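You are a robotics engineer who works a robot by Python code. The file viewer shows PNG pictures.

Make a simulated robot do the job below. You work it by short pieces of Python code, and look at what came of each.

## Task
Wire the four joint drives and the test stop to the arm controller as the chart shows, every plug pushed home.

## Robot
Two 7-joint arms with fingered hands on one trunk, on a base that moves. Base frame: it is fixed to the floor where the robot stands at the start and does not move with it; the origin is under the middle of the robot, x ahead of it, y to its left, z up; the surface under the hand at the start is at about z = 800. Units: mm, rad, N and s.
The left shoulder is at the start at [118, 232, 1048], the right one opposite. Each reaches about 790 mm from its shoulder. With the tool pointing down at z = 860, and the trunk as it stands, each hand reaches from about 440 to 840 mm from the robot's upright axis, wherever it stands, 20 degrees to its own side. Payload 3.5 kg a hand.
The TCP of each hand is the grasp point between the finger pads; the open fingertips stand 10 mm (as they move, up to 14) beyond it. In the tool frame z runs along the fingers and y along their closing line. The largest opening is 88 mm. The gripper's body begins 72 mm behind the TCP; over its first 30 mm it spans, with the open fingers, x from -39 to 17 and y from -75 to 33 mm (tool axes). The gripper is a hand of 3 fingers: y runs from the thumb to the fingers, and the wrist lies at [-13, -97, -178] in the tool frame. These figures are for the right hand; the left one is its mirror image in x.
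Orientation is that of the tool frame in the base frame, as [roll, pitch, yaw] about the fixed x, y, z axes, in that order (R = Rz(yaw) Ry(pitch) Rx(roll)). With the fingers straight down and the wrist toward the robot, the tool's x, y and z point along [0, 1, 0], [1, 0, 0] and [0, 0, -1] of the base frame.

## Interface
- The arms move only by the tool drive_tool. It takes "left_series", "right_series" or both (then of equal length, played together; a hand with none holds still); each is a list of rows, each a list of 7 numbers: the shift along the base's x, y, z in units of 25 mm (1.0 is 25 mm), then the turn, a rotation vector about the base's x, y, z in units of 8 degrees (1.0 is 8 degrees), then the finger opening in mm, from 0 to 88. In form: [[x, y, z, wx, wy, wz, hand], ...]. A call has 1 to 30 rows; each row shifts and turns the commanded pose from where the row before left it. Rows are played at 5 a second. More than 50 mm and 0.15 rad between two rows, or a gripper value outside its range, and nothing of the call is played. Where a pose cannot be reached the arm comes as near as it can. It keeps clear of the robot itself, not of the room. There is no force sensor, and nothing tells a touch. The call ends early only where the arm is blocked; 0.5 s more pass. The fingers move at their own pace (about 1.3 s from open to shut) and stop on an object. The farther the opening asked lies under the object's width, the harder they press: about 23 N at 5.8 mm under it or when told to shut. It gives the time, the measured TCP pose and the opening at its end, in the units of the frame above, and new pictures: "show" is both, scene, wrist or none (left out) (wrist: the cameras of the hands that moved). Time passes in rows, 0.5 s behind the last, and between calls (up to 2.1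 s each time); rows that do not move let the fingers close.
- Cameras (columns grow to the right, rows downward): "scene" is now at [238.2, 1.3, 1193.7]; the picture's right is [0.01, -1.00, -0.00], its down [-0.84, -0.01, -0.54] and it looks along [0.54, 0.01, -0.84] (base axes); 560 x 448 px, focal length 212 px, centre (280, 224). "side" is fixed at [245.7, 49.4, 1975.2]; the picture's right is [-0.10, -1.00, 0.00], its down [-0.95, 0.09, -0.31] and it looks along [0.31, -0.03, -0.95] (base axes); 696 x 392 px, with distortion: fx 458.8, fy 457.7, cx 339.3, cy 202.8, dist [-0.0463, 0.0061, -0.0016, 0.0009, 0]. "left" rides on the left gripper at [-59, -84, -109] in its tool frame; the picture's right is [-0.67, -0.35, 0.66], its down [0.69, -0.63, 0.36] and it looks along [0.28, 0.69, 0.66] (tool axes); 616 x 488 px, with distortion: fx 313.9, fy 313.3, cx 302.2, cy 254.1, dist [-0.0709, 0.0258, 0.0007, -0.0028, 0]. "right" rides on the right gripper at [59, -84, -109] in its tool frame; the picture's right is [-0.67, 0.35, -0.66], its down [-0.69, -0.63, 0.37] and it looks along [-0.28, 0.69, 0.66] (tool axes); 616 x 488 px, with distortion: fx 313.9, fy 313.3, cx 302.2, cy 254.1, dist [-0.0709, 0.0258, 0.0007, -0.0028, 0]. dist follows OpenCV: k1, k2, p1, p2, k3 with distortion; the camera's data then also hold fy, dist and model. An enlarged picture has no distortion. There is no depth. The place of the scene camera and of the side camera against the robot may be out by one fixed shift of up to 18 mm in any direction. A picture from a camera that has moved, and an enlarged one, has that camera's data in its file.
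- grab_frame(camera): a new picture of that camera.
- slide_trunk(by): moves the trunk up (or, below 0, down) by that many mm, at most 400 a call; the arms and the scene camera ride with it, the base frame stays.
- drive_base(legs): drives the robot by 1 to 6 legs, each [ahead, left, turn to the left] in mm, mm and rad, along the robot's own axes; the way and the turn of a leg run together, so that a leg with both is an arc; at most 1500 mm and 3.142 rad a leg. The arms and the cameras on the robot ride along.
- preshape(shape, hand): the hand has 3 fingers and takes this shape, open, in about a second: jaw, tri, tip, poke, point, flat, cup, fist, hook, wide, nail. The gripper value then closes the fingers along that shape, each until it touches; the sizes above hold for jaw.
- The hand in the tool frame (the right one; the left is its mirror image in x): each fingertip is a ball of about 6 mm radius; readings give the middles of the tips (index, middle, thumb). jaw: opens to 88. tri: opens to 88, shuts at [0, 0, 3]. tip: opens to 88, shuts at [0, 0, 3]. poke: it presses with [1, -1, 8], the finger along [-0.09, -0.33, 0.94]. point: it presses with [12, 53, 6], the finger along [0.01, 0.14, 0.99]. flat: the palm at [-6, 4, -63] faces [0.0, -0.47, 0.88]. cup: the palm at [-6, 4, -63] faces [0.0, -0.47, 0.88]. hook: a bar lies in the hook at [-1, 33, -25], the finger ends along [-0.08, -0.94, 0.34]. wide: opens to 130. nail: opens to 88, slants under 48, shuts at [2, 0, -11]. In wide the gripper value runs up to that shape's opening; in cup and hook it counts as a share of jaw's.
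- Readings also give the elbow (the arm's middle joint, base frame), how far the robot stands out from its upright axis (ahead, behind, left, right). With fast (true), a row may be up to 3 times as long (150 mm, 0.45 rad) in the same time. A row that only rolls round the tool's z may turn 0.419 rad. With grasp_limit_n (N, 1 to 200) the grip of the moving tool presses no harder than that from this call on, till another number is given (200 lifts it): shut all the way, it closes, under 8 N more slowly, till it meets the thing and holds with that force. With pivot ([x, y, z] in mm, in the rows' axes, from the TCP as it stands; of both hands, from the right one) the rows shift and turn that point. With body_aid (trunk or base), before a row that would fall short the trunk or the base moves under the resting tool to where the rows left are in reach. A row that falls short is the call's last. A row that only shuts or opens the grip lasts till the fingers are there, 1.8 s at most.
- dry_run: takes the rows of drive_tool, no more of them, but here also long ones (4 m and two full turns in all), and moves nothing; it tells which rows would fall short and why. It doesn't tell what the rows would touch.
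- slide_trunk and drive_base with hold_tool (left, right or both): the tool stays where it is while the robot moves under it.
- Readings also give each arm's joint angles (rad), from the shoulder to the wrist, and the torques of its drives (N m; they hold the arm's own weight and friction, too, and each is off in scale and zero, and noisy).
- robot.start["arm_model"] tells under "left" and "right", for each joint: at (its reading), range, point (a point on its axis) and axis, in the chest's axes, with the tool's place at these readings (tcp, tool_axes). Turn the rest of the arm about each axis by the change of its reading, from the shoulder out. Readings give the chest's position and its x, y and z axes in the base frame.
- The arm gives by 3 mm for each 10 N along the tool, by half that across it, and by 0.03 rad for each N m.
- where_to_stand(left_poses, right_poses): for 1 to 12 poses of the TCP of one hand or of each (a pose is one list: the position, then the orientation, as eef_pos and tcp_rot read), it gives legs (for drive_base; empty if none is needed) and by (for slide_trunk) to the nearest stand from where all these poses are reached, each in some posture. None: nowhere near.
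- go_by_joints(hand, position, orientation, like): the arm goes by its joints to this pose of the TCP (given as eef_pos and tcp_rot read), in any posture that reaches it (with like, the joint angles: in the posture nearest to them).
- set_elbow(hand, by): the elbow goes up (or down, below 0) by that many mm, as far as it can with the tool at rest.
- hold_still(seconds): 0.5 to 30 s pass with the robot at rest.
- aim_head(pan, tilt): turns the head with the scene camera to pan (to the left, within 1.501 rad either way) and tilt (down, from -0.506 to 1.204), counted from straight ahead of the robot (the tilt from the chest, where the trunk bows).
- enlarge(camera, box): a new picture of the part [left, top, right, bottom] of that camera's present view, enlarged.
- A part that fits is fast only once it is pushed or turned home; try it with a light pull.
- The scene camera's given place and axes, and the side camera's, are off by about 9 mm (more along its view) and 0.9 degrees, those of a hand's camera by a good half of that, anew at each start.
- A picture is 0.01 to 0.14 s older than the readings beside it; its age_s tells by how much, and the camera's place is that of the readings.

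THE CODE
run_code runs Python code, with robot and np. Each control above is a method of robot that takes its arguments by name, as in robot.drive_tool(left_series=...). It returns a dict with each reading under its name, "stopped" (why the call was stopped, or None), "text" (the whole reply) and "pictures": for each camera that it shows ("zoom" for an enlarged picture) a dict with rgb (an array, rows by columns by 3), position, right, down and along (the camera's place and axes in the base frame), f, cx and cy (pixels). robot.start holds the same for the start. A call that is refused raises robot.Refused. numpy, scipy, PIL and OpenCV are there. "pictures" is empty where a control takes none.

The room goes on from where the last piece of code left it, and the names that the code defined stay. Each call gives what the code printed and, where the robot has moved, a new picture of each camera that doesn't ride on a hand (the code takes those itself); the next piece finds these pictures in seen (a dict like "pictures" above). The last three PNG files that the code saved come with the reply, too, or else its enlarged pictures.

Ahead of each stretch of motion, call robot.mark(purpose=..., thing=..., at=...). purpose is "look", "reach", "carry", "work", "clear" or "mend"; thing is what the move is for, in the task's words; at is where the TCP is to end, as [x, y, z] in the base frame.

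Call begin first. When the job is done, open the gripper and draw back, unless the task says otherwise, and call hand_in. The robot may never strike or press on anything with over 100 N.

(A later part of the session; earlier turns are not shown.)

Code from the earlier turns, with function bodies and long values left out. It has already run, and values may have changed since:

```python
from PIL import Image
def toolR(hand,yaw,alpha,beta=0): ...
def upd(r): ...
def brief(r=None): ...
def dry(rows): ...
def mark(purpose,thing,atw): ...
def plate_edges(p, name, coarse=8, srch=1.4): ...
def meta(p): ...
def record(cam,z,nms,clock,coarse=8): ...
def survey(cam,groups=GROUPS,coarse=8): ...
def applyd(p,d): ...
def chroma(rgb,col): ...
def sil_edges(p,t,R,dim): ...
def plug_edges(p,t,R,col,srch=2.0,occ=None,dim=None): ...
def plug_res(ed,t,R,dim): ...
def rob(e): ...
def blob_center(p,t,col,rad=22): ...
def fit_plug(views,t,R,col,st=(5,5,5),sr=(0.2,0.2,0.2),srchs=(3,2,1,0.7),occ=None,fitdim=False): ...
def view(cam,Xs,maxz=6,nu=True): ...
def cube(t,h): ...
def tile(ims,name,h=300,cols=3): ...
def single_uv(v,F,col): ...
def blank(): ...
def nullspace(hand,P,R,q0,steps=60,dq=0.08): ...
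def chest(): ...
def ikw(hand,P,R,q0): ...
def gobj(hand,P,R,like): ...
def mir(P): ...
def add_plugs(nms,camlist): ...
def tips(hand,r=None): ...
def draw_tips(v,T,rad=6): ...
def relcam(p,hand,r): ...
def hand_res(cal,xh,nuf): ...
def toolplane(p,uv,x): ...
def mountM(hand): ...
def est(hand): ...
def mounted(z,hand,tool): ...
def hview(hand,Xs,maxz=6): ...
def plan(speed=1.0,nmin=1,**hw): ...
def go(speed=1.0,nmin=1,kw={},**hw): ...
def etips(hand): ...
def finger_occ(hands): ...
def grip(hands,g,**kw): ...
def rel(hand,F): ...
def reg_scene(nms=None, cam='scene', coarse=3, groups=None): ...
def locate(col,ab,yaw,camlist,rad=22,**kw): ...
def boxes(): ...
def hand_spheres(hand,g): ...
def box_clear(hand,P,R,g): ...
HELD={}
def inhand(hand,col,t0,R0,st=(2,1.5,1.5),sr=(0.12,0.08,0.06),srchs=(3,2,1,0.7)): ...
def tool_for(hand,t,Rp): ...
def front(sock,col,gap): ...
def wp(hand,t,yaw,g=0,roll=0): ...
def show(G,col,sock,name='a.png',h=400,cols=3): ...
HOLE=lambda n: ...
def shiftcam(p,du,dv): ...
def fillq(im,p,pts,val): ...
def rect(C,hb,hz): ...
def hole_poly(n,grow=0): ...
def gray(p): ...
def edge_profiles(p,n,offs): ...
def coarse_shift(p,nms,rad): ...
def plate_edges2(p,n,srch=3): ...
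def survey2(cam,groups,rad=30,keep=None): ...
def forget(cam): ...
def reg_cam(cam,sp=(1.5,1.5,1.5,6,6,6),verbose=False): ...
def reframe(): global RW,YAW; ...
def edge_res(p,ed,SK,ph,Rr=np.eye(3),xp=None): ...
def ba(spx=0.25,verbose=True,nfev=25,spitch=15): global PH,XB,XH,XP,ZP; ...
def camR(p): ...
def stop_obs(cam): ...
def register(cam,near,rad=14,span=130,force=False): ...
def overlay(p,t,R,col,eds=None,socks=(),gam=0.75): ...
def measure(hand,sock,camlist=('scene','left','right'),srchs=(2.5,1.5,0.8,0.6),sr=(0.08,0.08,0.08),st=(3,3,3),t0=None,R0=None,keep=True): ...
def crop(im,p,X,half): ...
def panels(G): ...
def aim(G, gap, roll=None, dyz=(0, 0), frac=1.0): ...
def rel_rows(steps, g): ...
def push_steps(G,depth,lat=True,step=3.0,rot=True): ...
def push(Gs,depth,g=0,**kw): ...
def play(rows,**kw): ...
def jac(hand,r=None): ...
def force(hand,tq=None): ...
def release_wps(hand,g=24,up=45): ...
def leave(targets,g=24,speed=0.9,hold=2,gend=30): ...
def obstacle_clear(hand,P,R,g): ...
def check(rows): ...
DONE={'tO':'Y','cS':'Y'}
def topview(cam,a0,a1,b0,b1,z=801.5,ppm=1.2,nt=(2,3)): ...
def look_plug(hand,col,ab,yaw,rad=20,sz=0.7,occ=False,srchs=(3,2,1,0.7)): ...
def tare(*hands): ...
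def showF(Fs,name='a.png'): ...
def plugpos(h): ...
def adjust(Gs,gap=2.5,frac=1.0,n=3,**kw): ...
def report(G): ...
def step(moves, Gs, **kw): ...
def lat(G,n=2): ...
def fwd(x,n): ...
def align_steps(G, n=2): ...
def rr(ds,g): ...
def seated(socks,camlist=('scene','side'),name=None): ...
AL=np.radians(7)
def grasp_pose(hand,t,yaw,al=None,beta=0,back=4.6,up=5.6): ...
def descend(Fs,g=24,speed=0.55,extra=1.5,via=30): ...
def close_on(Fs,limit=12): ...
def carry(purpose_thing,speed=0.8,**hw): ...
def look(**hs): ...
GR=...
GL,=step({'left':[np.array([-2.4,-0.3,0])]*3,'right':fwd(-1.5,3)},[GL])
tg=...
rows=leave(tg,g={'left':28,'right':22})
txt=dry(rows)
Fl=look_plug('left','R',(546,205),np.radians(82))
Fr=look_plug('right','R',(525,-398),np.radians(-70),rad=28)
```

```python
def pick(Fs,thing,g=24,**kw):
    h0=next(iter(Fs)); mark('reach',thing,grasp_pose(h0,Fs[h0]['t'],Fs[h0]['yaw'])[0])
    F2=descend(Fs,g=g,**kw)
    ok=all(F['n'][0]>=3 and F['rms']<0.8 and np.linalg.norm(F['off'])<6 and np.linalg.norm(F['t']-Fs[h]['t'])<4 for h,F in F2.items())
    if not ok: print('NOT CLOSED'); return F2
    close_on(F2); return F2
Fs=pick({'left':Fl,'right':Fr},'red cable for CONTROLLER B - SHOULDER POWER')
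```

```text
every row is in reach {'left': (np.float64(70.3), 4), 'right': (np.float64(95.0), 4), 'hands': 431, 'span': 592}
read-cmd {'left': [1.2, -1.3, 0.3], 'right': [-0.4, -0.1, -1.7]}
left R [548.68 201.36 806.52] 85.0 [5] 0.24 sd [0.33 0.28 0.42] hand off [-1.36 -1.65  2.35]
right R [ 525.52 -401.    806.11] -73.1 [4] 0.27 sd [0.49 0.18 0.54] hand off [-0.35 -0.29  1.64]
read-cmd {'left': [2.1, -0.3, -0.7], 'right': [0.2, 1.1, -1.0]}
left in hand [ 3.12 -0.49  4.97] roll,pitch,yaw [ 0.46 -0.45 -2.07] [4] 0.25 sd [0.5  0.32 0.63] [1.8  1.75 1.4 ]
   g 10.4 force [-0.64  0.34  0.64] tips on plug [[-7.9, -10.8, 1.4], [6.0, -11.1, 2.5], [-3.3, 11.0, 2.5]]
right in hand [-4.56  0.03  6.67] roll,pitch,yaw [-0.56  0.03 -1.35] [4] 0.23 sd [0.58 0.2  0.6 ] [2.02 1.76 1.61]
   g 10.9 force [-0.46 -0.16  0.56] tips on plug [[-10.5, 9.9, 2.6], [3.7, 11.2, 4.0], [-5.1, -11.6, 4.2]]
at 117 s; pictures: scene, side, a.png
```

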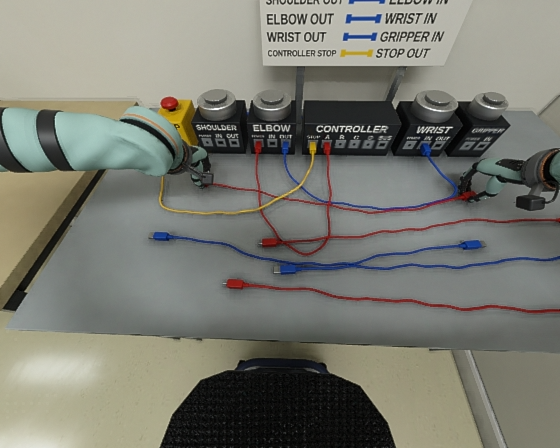

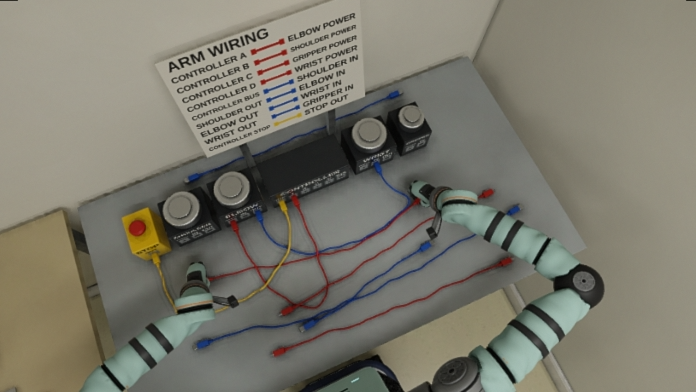

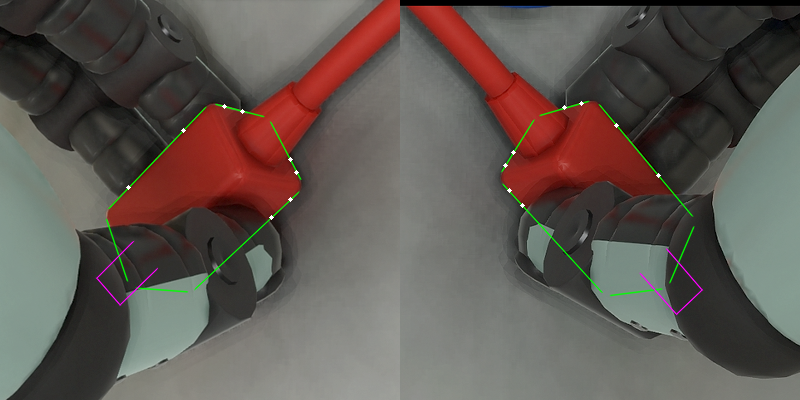

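```python
brief()
```

```text
left [550.2  197.11 811.6 ] g 10.4 q [ 1.72  1.2  -1.55  2.01  1.26 -1.34  1.69] elb [ 312.23  435.32 1075.8 ]
right [ 526.15 -394.73  813.2 ] g 10.9 q [ 0.8   1.7  -0.7   1.92  1.5  -0.84  0.59] elb [ 170.79 -525.94 1062.2 ]
base [-24.3   -4.41] 1.06 t 117.4 stopped None
at 117 s; pictures: none, as the robot has not moved
```

```python
print(plugpos('left'),plugpos('right'),HELD)
from PIL import Image
Image.fromarray(topview('side',225,880,-750,455,ppm=1.0)).save('a.png')
Image.fromarray(topview('scene',250,690,-640,400,nt=(2,4))).save('b.png')
```

```text
[550.47 201.38 806.64] [ 527.73 -399.98  806.4 ] {'left': {'col': 'R', 't': array([ 3.12, -0.49,  4.97]), 'R': array([[ 0.99,  0.04,  0.11],
       [ 0.04, -1.  ,  0.01],
       [ 0.11, -0.  , -0.99]])}, 'right': {'col': 'R', 't': array([-4.56,  0.03,  6.67]), 'R': array([[-0.99, -0.02, -0.12],
       [-0.02,  1.  ,  0.01],
       [ 0.12,  0.01, -0.99]])}}
at 117 s; pictures: a.png, b.png
```

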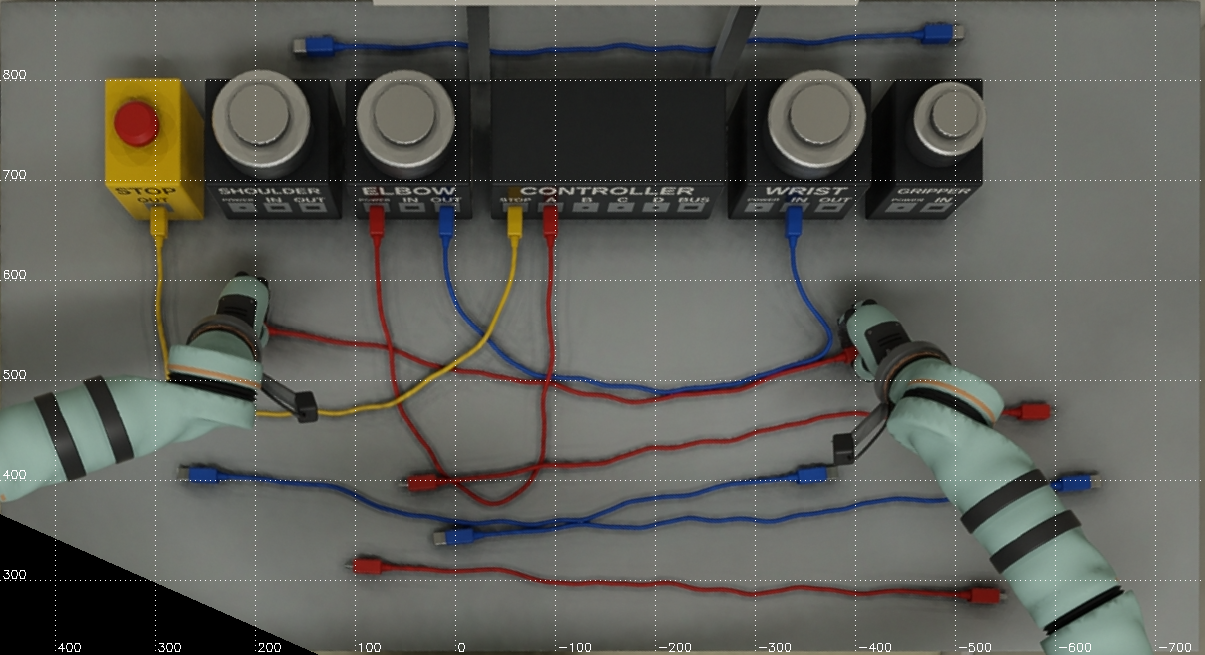

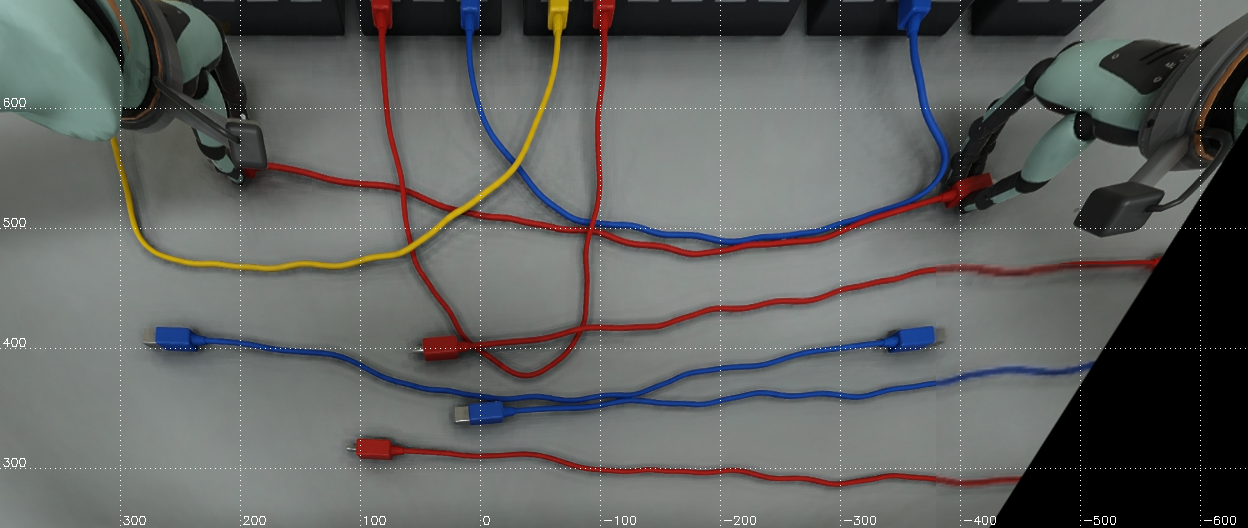

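```python
pl,pr=plugpos('left'),plugpos('right')
tl=front('sP','R',6); tr_=front('cB','R',6)
Lw=[wp('left',pl+[2,-2,22],83), wp('left',pl+[18,-8,48],55), wp('left',tl+[-32,-3,22],12), wp('left',tl+[-10,0,2],0), wp('left',tl,0)]
Rw=[wp('right',pr+[0,8,35],-72), wp('right',np.array([545,-330,885]),-58), wp('right',np.array([578,-220,885]),-30), wp('right',tr_+[-30,-15,30],-8), wp('right',tr_+[-10,0,2],0), wp('right',tr_,0)]
rows=plan(speed=0.8,left=Lw,right=Rw); print(len(rows['left']),dry(rows)[:300],check(rows))
```

```text
15 every row is in reach
left fingertips at the last pose, as now bent (base frame): [[529.0, 381.0, 836.0], [543.0, 383.0, 838.0], [527.0, 402.0, 837.0]]
right fingertips at the last pose, as now bent (base frame): [[627.0, 83.0, 838.0], [640.0, 89.0, 840.0], [639.0, 65.0, 840.0]] {'left': (np.float64(11.5), 14), 'right': (np.float64(20.1), 14), 'hands': 253, 'span': 589}
at 117 s; pictures: scene, side
```

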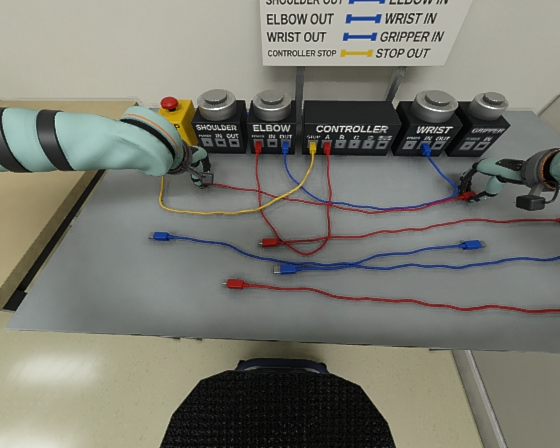

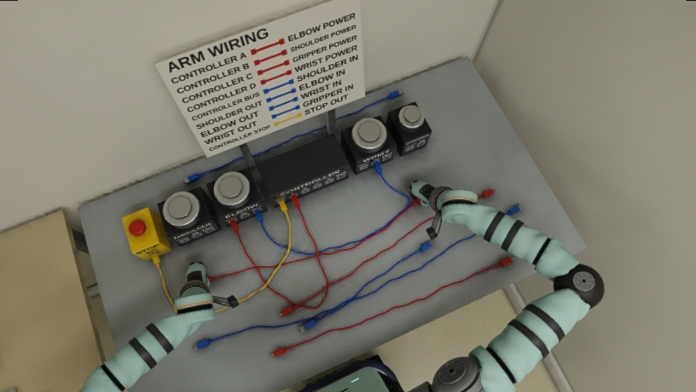

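```python
carry('red cable CONTROLLER B - SHOULDER POWER',left=Lw,right=Rw)
GL,GR=look(left='sP',right='cB')
```

```text
15 every row is in reach {'left': (np.float64(11.5), 14), 'right': (np.float64(20.1), 14), 'hands': 253, 'span': 589}
read-cmd {'left': [2.0, 0.9, -2.3], 'right': [0.7, -0.4, -0.1]}
left q [ 1.55  0.99 -1.17  1.13  2.5  -1.38 -0.86]
right q [ 1.4   0.8  -0.76  1.18  2.18 -1.58 -0.61]
left sP tip-socket [-5.37  1.1  -0.74] +- [0.11 0.28 0.25] rpy [ 2.27 -1.71 -1.05] +- [1.38 0.53 0.53] n [5, 4, 2] rms 0.26
   in hand [ 3.65 -0.62  4.92] [ 2.95 -2.34 -3.24] tool [627.49 206.15 837.98] vs read [0.23 0.13 0.07] [('scene', ['tO', 'sP', 'sI', 'sO']), ('left', ['sI']), ('right', ['sP', 'sI', 'sO'])]
   F [0. 0. 0.] g 9.6 tips on plug [[-7.3, -10.4, 1.6], [5.8, -11.0, 2.7], [-3.0, 11.2, 2.0]]
right cB tip-socket [-4.76 -1.92  0.41] +- [0.09 0.28 0.3 ] rpy [-2.16 -0.4   0.15] +- [1.31 0.67 0.57] n [4, 2, 4] rms 0.23
   in hand [-4.47 -0.7   5.9 ] [-2.62 -0.3  -1.23] tool [ 627.07 -129.06  840.49] vs read [ 0.83  0.28 -1.4 ] [('scene', ['tO', 'sP', 'sI', 'sO', 'cS', 'cA', 'cB', 'cC', 'cD', 'cU']), ('left', ['sI', 'cS', 'cA', 'cB', 'cC', 'cD']), ('right', ['sP', 'sI', 'sO', 'cB', 'cC'])]
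   F [0. 0. 0.] g 10.8 tips on plug [[-10.3, 10.6, 2.3], [3.9, 11.8, 3.7], [-4.9, -11.0, 3.1]]
at 121 s; pictures: scene, side, a.png
```

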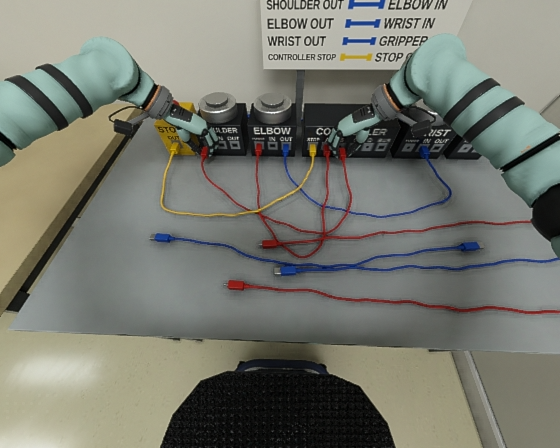

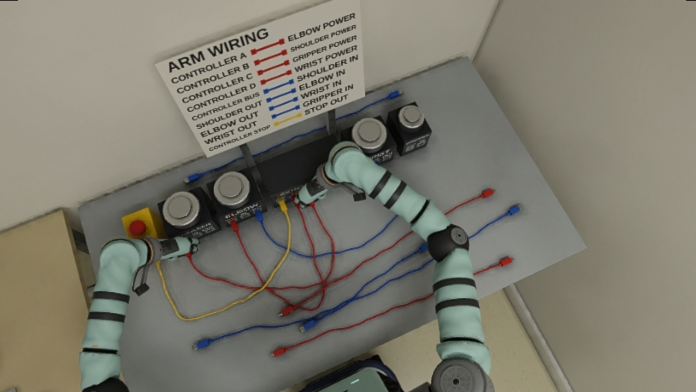

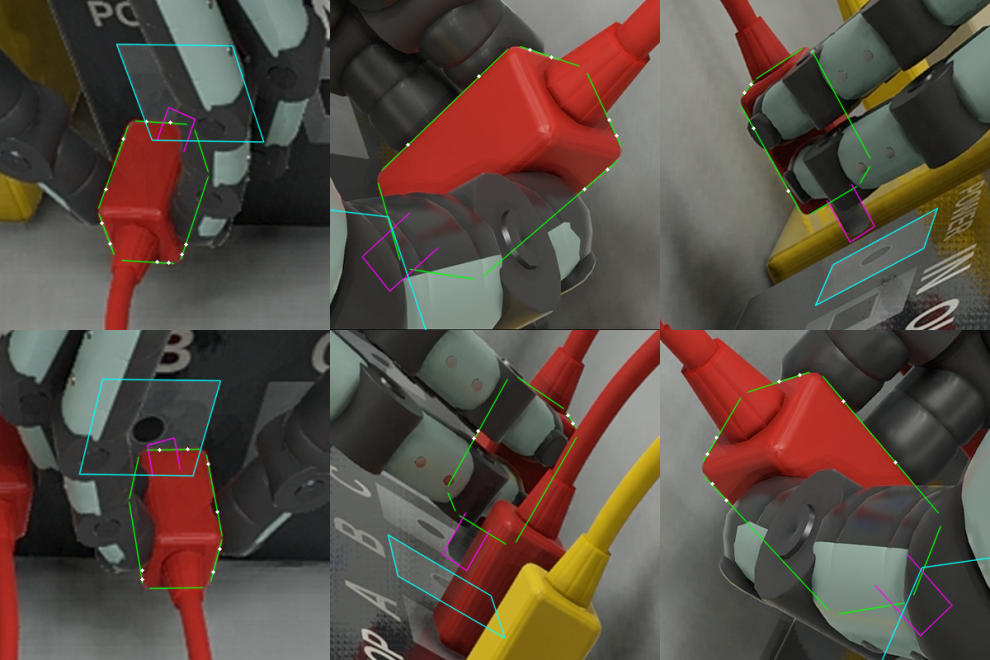

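```python
GL,GR=adjust([GL,GR],gap=2.2)
report(GL);report(GR)
```

```text
read-cmd {'left': [2.0, -0.0, -1.6], 'right': [-0.6, 1.8, 0.8]}
left sP tip-socket [-2.44 -0.58  0.19] +- [0.11 0.3  0.29] rpy [ 2.97 -1.17 -0.97] +- [1.4  0.59 0.57] n [5, 4, 2] rms 0.28
   in hand [ 3.63 -0.46  5.27] [ 3.53 -3.14 -3.67] tool [630.5  204.55 839.58] vs read [-0.08  1.13 -0.56] [('scene', ['tO', 'sP', 'sI', 'sO']), ('left', ['sP', 'sI']), ('right', ['sP', 'sI', 'sO'])]
   asked [ 3.31 -1.63  1.57] tool miss [-0.3   0.03  0.03] F [ 0.06 -0.01  0.  ] g 9.5 tips on plug [[-7.8, -9.9, 1.5], [5.9, -10.7, 3.1], [-3.1, 11.4, 2.2]]
right cB tip-socket [-3.24  1.33  1.33] +- [0.08 0.3  0.3 ] rpy [-2.23 -0.33 -0.66] +- [1.29 0.64 0.59] n [5, 2, 4] rms 0.33
   in hand [-4.48 -0.92  5.89] [-2.74 -0.68 -2.02] tool [ 628.62 -125.25  841.47] vs read [ 1.09 -0.1  -1.06] [('scene', ['tO', 'sP', 'sI', 'sO', 'cS', 'cA', 'cB', 'cC', 'cD', 'cU']), ('left', ['sP', 'sI', 'cS', 'cA', 'cB', 'cC']), ('right', ['sP', 'sI', 'sO', 'cB', 'cC'])]
   asked [ 2.59  2.   -0.2 ] tool miss [-1.04  1.81  1.19] F [ 1.08  1.75 -2.28] g 10.3 tips on plug [[-9.0, 9.9, 2.9], [3.7, 11.3, 3.7], [-4.7, -10.8, 3.1]]
   F [ 0.06 -0.01  0.  ] g 9.5 tips on plug [[-7.8, -9.9, 1.5], [5.9, -10.7, 3.1], [-3.1, 11.4, 2.2]]
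   F [ 1.08  1.75 -2.28] g 10.3 tips on plug [[-9.0, 9.9, 2.9], [3.7, 11.3, 3.7], [-4.7, -10.8, 3.1]]
at 123 s; pictures: scene, side, a.png
```

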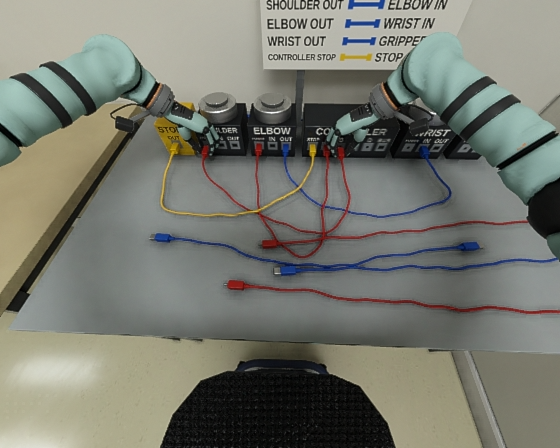

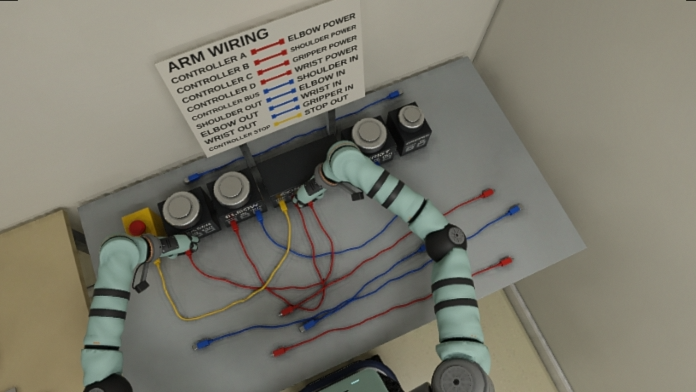

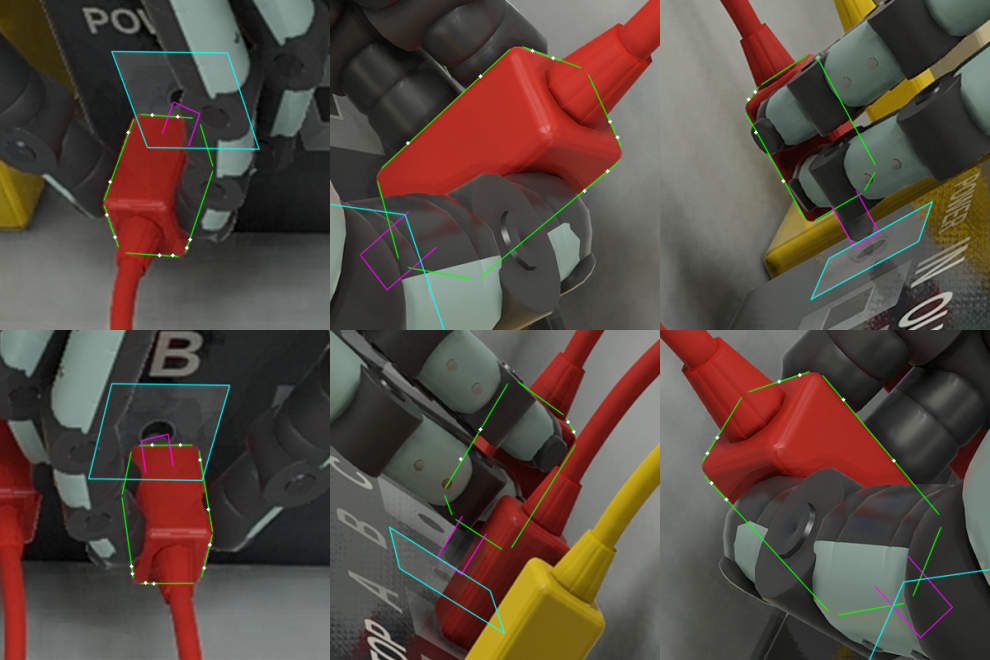

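```python
mark('work','red plugs into SHOULDER POWER and CONTROLLER B',est('left')[0]+[12,0,0])
GL,GR=step({'left':lat(GL)+fwd(-GL['err'][0]+3,3),'right':lat(GR)+fwd(-GR['err'][0]+3,3)},[GL,GR])
```

```text
read-cmd {'left': [1.6, 0.6, -0.6], 'right': [-0.6, 1.5, 0.7]}
left sP tip-socket [ 1.85 -0.02 -0.06] +- [0.11 0.29 0.28] rpy [ 2.51  0.34 -1.55] +- [1.41 0.59 0.56] n [5, 4, 2] rms 0.29
   in hand [ 2.8  -0.55  5.1 ] [ 3.21 -2.1  -4.19] tool [635.68 205.3  839.9 ] vs read [ 0.03  0.68 -1.02] [('scene', ['tO', 'sP', 'sI', 'sO']), ('left', ['sP', 'sI']), ('right', ['sP', 'sI', 'sO'])]
   F [1.47 0.96 0.08] g 9.5 tips on plug [[-6.9, -10.0, 1.2], [6.8, -10.7, 3.0], [-4.7, 11.1, 3.3]]
right cB tip-socket [ 2.47 -0.1   0.14] +- [0.09 0.32 0.31] rpy [-0.71 -1.73 -1.91] +- [1.31 0.67 0.63] n [5, 2, 4] rms 0.3
   in hand [-3.52 -0.59  6.05] [-1.32 -2.08 -3.4 ] tool [ 635.3  -126.49  839.95] vs read [ 1.52  0.28 -1.21] [('scene', ['tO', 'sP', 'sI', 'sO', 'cS', 'cA', 'cB', 'cC', 'cD', 'cU']), ('left', ['sP', 'sI', 'cS', 'cA', 'cB']), ('right', ['sP', 'sI', 'sO', 'cB', 'cC'])]
   F [ 5.06  1.31 -4.72] g 9.3 tips on plug [[-9.0, 11.0, 2.7], [4.5, 11.2, 3.6], [-4.2, -10.5, 3.0]]
at 124 s; pictures: scene, side, a.png
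```

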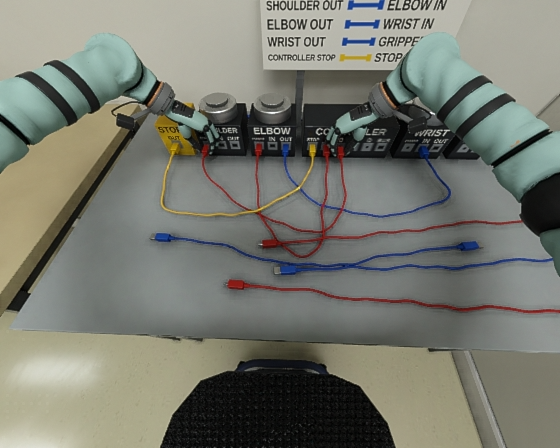

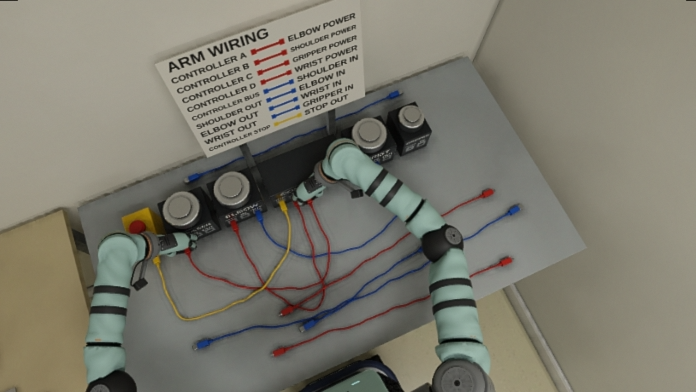

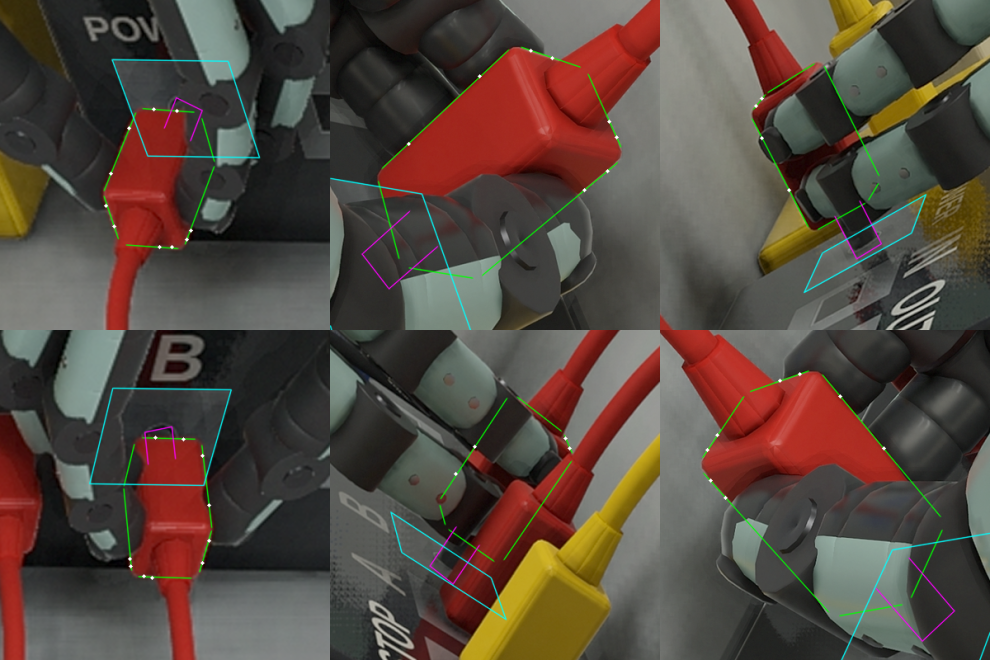

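```python
GL,GR=step({'left':[np.array([13.0,1.0,-1.0])/5]*5,'right':[np.array([12.0,-2.2,-0.5])/5]*5},[GL,GR],grasp_limit_n=200)
```

```text
read-cmd {'left': [-4.0, 1.2, 0.1], 'right': [-3.4, 2.9, 1.2]}
left sP tip-socket [9.17 0.05 0.09] +- [0.14 0.3  0.26] rpy [ 3.58 -0.56 -1.69] +- [1.2  0.55 0.48] n [5, 4, 3] rms 0.27
   in hand [1.43 0.21 5.4 ] [ 4.28 -3.09 -4.05] tool [644.32 206.28 840.09] vs read [ 1.26  0.04 -0.58] [('scene', ['tO', 'sP', 'sI', 'sO']), ('left', ['sP']), ('right', ['tO', 'sI', 'sO'])]
   F [7.59 3.83 0.66] g 6.7 tips on plug [[-6.6, -9.2, 2.1], [9.3, -10.0, 3.9], [-3.3, 11.1, 1.7]]
right cB tip-socket [ 9.74 -0.11  0.05] +- [0.09 0.29 0.3 ] rpy [-1.49 -0.77 -1.64] +- [1.3  0.67 0.57] n [4, 2, 4] rms 0.28
   in hand [-2.11  0.16  5.62] [-2.13 -1.24 -3.27] tool [ 644.04 -127.33  840.  ] vs read [ 1.06  0.25 -1.09] [('scene', ['tO', 'sP', 'sI', 'sO', 'cS', 'cA', 'cB', 'cC', 'cD', 'cU']), ('left', ['sP', 'cS', 'cA', 'cD']), ('right', ['tO', 'sI', 'sO', 'cB', 'cC', 'cD'])]
   F [11.23 -0.97 -4.92] g 8.0 tips on plug [[-9.2, 10.4, 1.9], [7.0, 11.1, 3.4], [-4.2, -10.2, 3.3]]
at 125 s; pictures: scene, side, a.png
```

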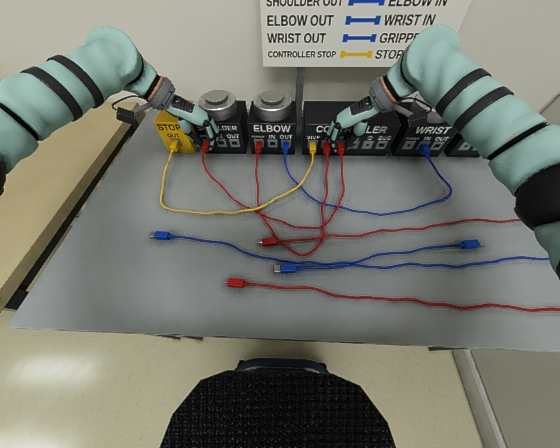

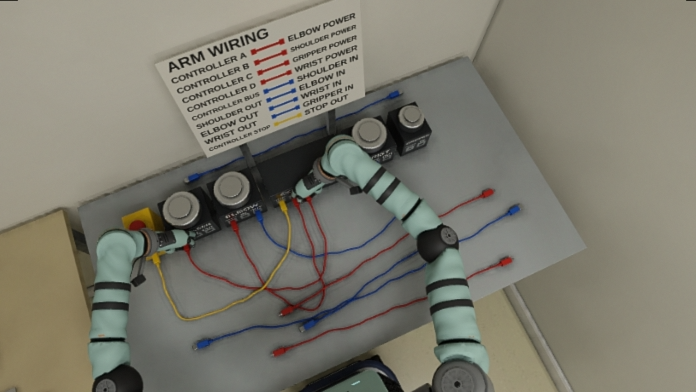

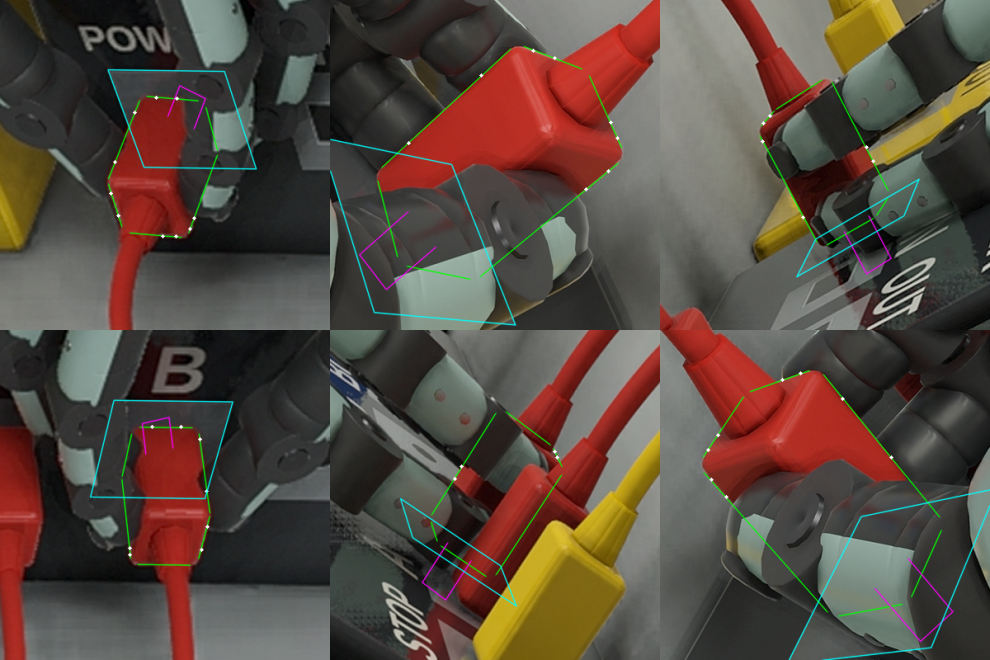

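```python
GL,GR=step({'left':[np.array([3.2,-0.3,-0.3])/2]*2,'right':[np.array([0.6,0,0])/2]*2},[GL,GR])
```

```text
read-cmd {'left': [-4.3, 1.0, 1.0], 'right': [-3.8, 2.8, 1.4]}
left sP tip-socket [ 9.89  0.23 -0.1 ] +- [0.14 0.3  0.26] rpy [ 3.25 -0.07 -0.17] +- [1.2  0.5  0.49] n [5, 4, 3] rms 0.25
   in hand [0.11 0.16 5.4 ] [ 4.01 -2.64 -2.61] tool [646.35 205.83 840.19] vs read [ 0.39  0.09 -1.09] [('scene', ['tO', 'sP', 'sI', 'sO']), ('left', ['sP']), ('right', ['tO', 'sI', 'sO'])]
   F [12.22  2.86  0.13] g 6.7 tips on plug [[-6.7, -8.9, 1.4], [8.2, -10.7, 3.4], [-3.3, 10.9, 2.4]]
right cB tip-socket [ 9.81 -0.03  0.1 ] +- [0.08 0.29 0.28] rpy [-2.27 -0.65 -0.27] +- [1.28 0.63 0.57] n [5, 2, 4] rms 0.18
   in hand [-2.    0.2   5.71] [-2.78 -0.98 -1.8 ] tool [ 644.18 -127.85  840.19] vs read [ 1.04 -0.17 -1.08] [('scene', ['tO', 'sP', 'sI', 'sO', 'cS', 'cA', 'cB', 'cC', 'cD', 'cU']), ('left', ['sP', 'cS', 'cA', 'cD']), ('right', ['tO', 'sI', 'sO', 'cB', 'cC', 'cD'])]
   F [ 9.86 -0.28 -4.77] g 8.9 tips on plug [[-8.8, 10.5, 2.0], [6.7, 11.6, 4.1], [-4.4, -10.2, 3.2]]
at 126 s; pictures: scene, side, a.png
```

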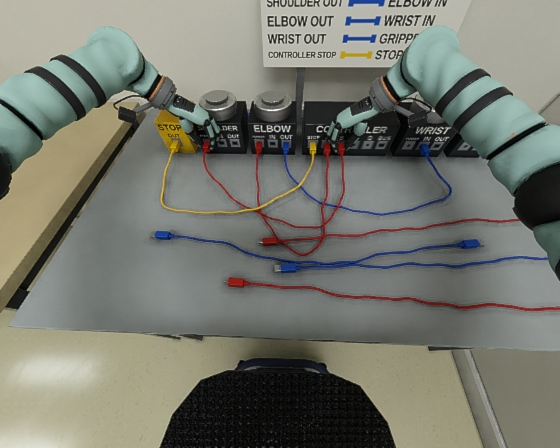

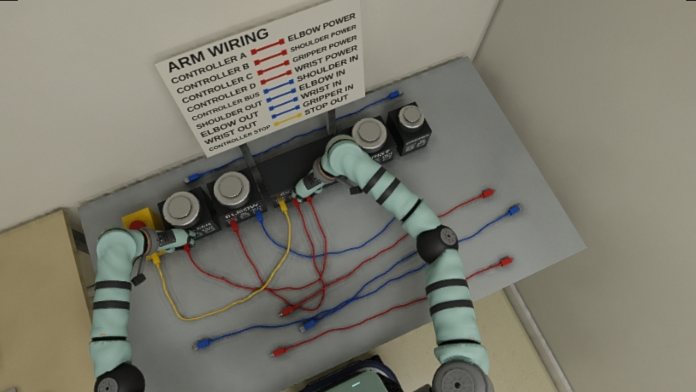

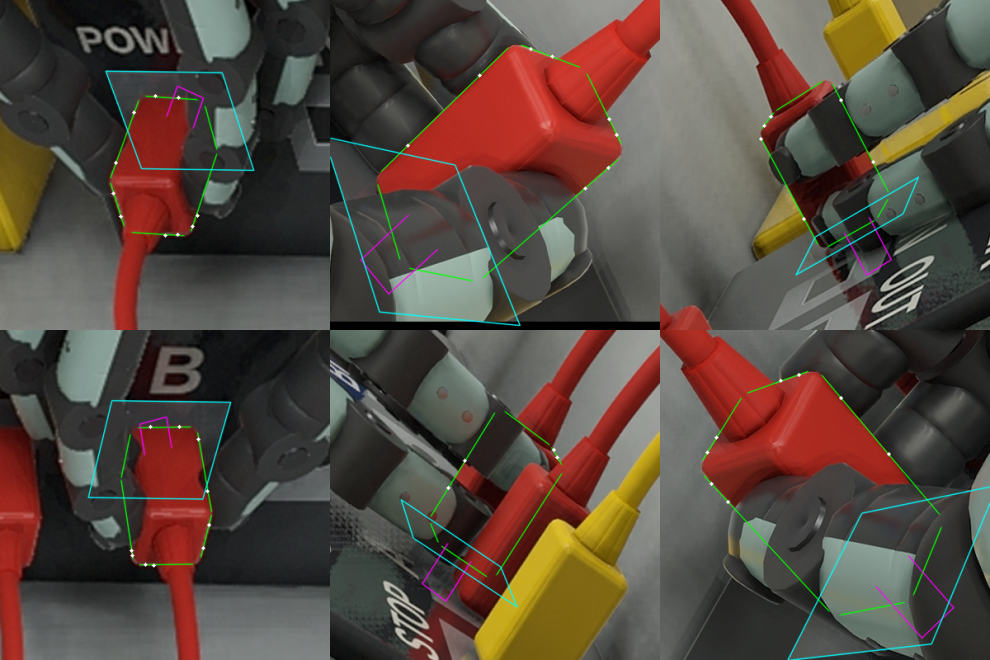

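```python
GL,GR=step({'left':[np.array([-8.0,-1.0,0.6])/3]*3,'right':[np.array([-7.5,1.5,0.8])/3]*3},[GL,GR])
```

```text
read-cmd {'left': [2.6, 1.0, -0.5], 'right': [1.8, 0.1, -0.2]}
left sP tip-socket [9.8  0.16 0.1 ] +- [0.16 0.33 0.31] rpy [ 3.37 -0.54  0.11] +- [1.31 0.62 0.55] n [5, 4, 3] rms 0.23
   in hand [ 1.57 -0.26  5.16] [ 4.08 -3.07 -2.59] tool [644.84 205.15 839.84] vs read [ 0.01  0.47 -0.57] [('scene', ['tO', 'sP', 'sI', 'sO']), ('left', []), ('right', ['tO', 'sI', 'sO'])]
   F [ 1.23 -0.25 -2.77] g 6.3 tips on plug [[-6.8, -9.7, 1.1], [7.9, -9.0, 3.2], [-3.3, 10.8, 1.4]]
right cB tip-socket [9.51 0.25 0.21] +- [0.09 0.31 0.28] rpy [-2.57 -1.7   1.86] +- [1.34 0.61 0.61] n [5, 2, 4] rms 0.3
   in hand [-4.31  0.09  5.74] [-3.04 -1.92  0.6 ] tool [ 641.59 -128.39  839.65] vs read [ 0.31  0.46 -0.85] [('scene', ['tO', 'sP', 'sI', 'sO', 'cS', 'cA', 'cB', 'cC', 'cD', 'cU']), ('left', ['cS', 'cA', 'cB', 'cU']), ('right', ['tO', 'sI', 'sO', 'cB', 'cC', 'cD'])]
   F [-4.7   0.45 -2.24] g 8.9 tips on plug [[-11.0, 9.9, 2.1], [5.0, 11.5, 3.9], [-4.6, -9.8, 2.7]]
at 127 s; pictures: scene, side, a.png
```

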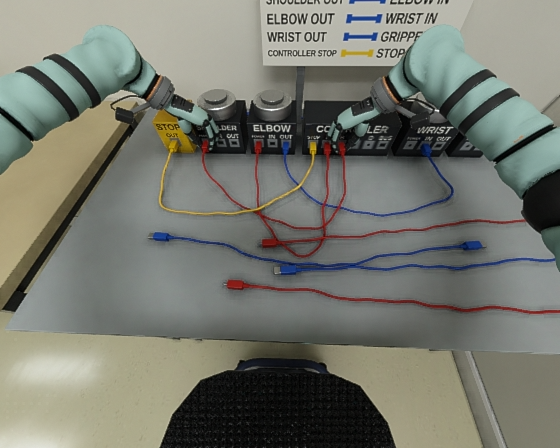

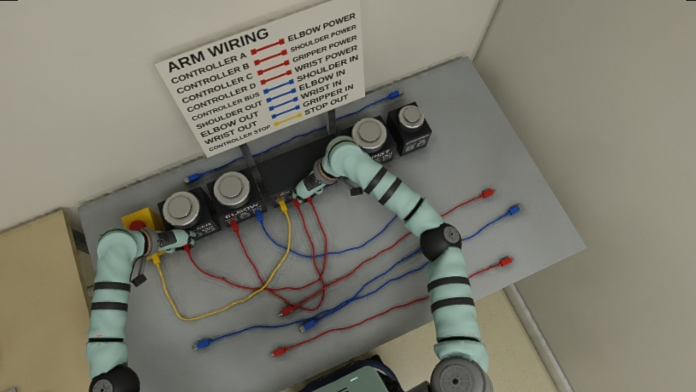

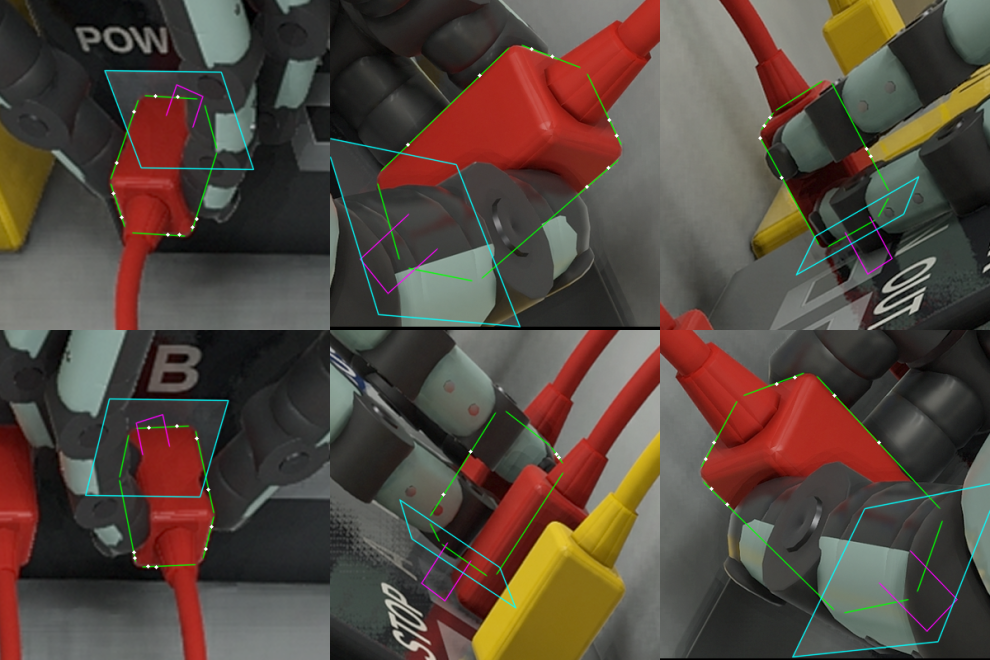

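```python
GL,GR=step({'left':[np.array([-3.2,0,0])/2]*2,'right':[np.array([1.5,0,0])/2]*2},[GL,GR])
```

```text
read-cmd {'left': [2.9, 1.5, -1.6], 'right': [0.4, 0.5, -1.4]}
left sP tip-socket [ 9.24 -0.04  0.29] +- [0.1 0.3 0.3] rpy [ 3.43 -2.8  -2.06] +- [1.22 0.67 0.54] n [5, 4, 3] rms 0.21
   in hand [ 3.38 -0.58  5.22] [ 3.94 -5.15 -4.83] tool [642.52 205.45 839.02] vs read [ 0.62  0.27 -0.29] [('scene', ['tO', 'sP', 'sI', 'sO']), ('left', ['sP']), ('right', ['tO', 'sI', 'sO'])]
   F [-6.24 -1.59 -1.66] g 6.4 tips on plug [[-9.0, -10.1, 1.4], [6.6, -9.2, 2.9], [-3.2, 10.9, 2.5]]
right cB tip-socket [9.46 0.23 0.23] +- [0.09 0.3  0.29] rpy [-2.83 -2.03  1.78] +- [1.35 0.63 0.6 ] n [5, 2, 4] rms 0.21
   in hand [-3.77 -0.1   5.64] [-3.31 -2.33  0.49] tool [ 642.1  -128.18  839.5 ] vs read [0.74 0.25 0.22] [('scene', ['tO', 'sP', 'sI', 'sO', 'cS', 'cA', 'cB', 'cC', 'cD', 'cU']), ('left', ['sP', 'cS', 'cA', 'cB']), ('right', ['tO', 'sI', 'sO', 'cB', 'cC', 'cD'])]
   F [ 1.21  3.25 -3.86] g 9.0 tips on plug [[-10.4, 10.1, 2.2], [5.5, 11.6, 3.9], [-4.0, -9.6, 2.7]]
at 128 s; pictures: scene, side, a.png
```

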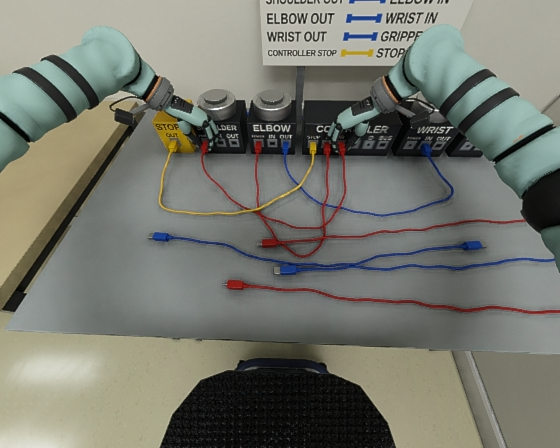

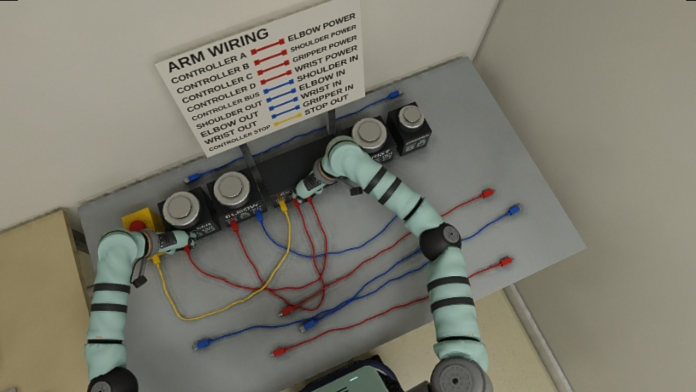

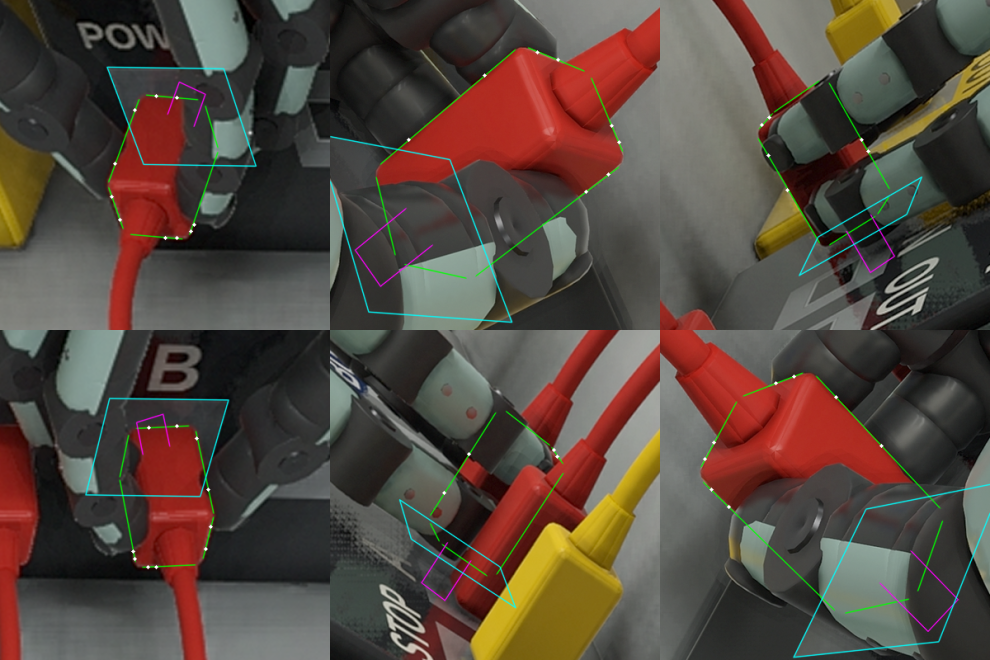

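```python
DONE.update(sP='R',cB='R')
Image.fromarray(topview('scene',250,690,-640,400,nt=(2,4))).save('b.png')
```

```text
at 128 s; pictures: b.png
```

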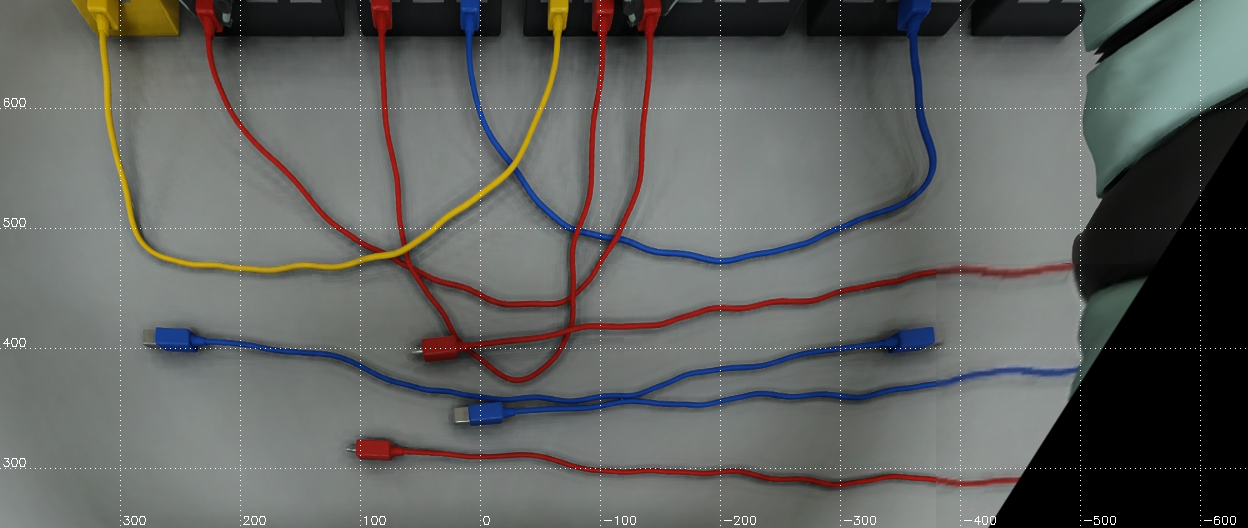

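```python
Fl=locate('B',(408,254),np.radians(90),['scene']); Fr=locate('B',(408,-361),np.radians(-85),['scene'])
ims=[]
for c in [(400,-30),(355,-60)]:
    v=view('scene',cube(np.array([*c,803]),[45,100,5])); ims.append(v['rgb'])
tile(ims,'a.png',h=420)
def test_pick(Fl,Fr,dab=(0,0)):
    hw={}
    for h,F in (('left',Fl),('right',Fr)):
        P,R=grasp_pose(h,F['t']-[*dab,0],F['yaw']); hw[h]=release_wps(h,20)+[(P+[0,0,90],R,26),(P,R,26)]
    rows=plan(speed=1,**hw); print(len(rows['left']),dry(rows)[:700])
test_pick(Fl,Fr)
```

```text
B [404.63 250.02 805.89] 87.7 ['scene'] [6] 0.22
B [ 404.44 -354.21  805.97] -83.9 ['scene'] [5] 0.15
16 left hand would fall short: row 14 (row 14: joint 4, 6 at its end (1 is at the shoulder); short by 20.0 mm and 0.035 rad; another posture of the arm reaches the last pose; with body_aid the robot looks for a place from which the rows are in reach)
left fingertips at the last pose, as now bent (base frame): [[317.0, 355.0, 808.0], [314.0, 369.0, 811.0], [296.0, 356.0, 811.0]]
right fingertips at the last pose, as now bent (base frame): [[501.0, -194.0, 809.0], [508.0, -207.0, 811.0], [486.0, -208.0, 811.0]]
at 128 s; pictures: scene, side, a.png
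```

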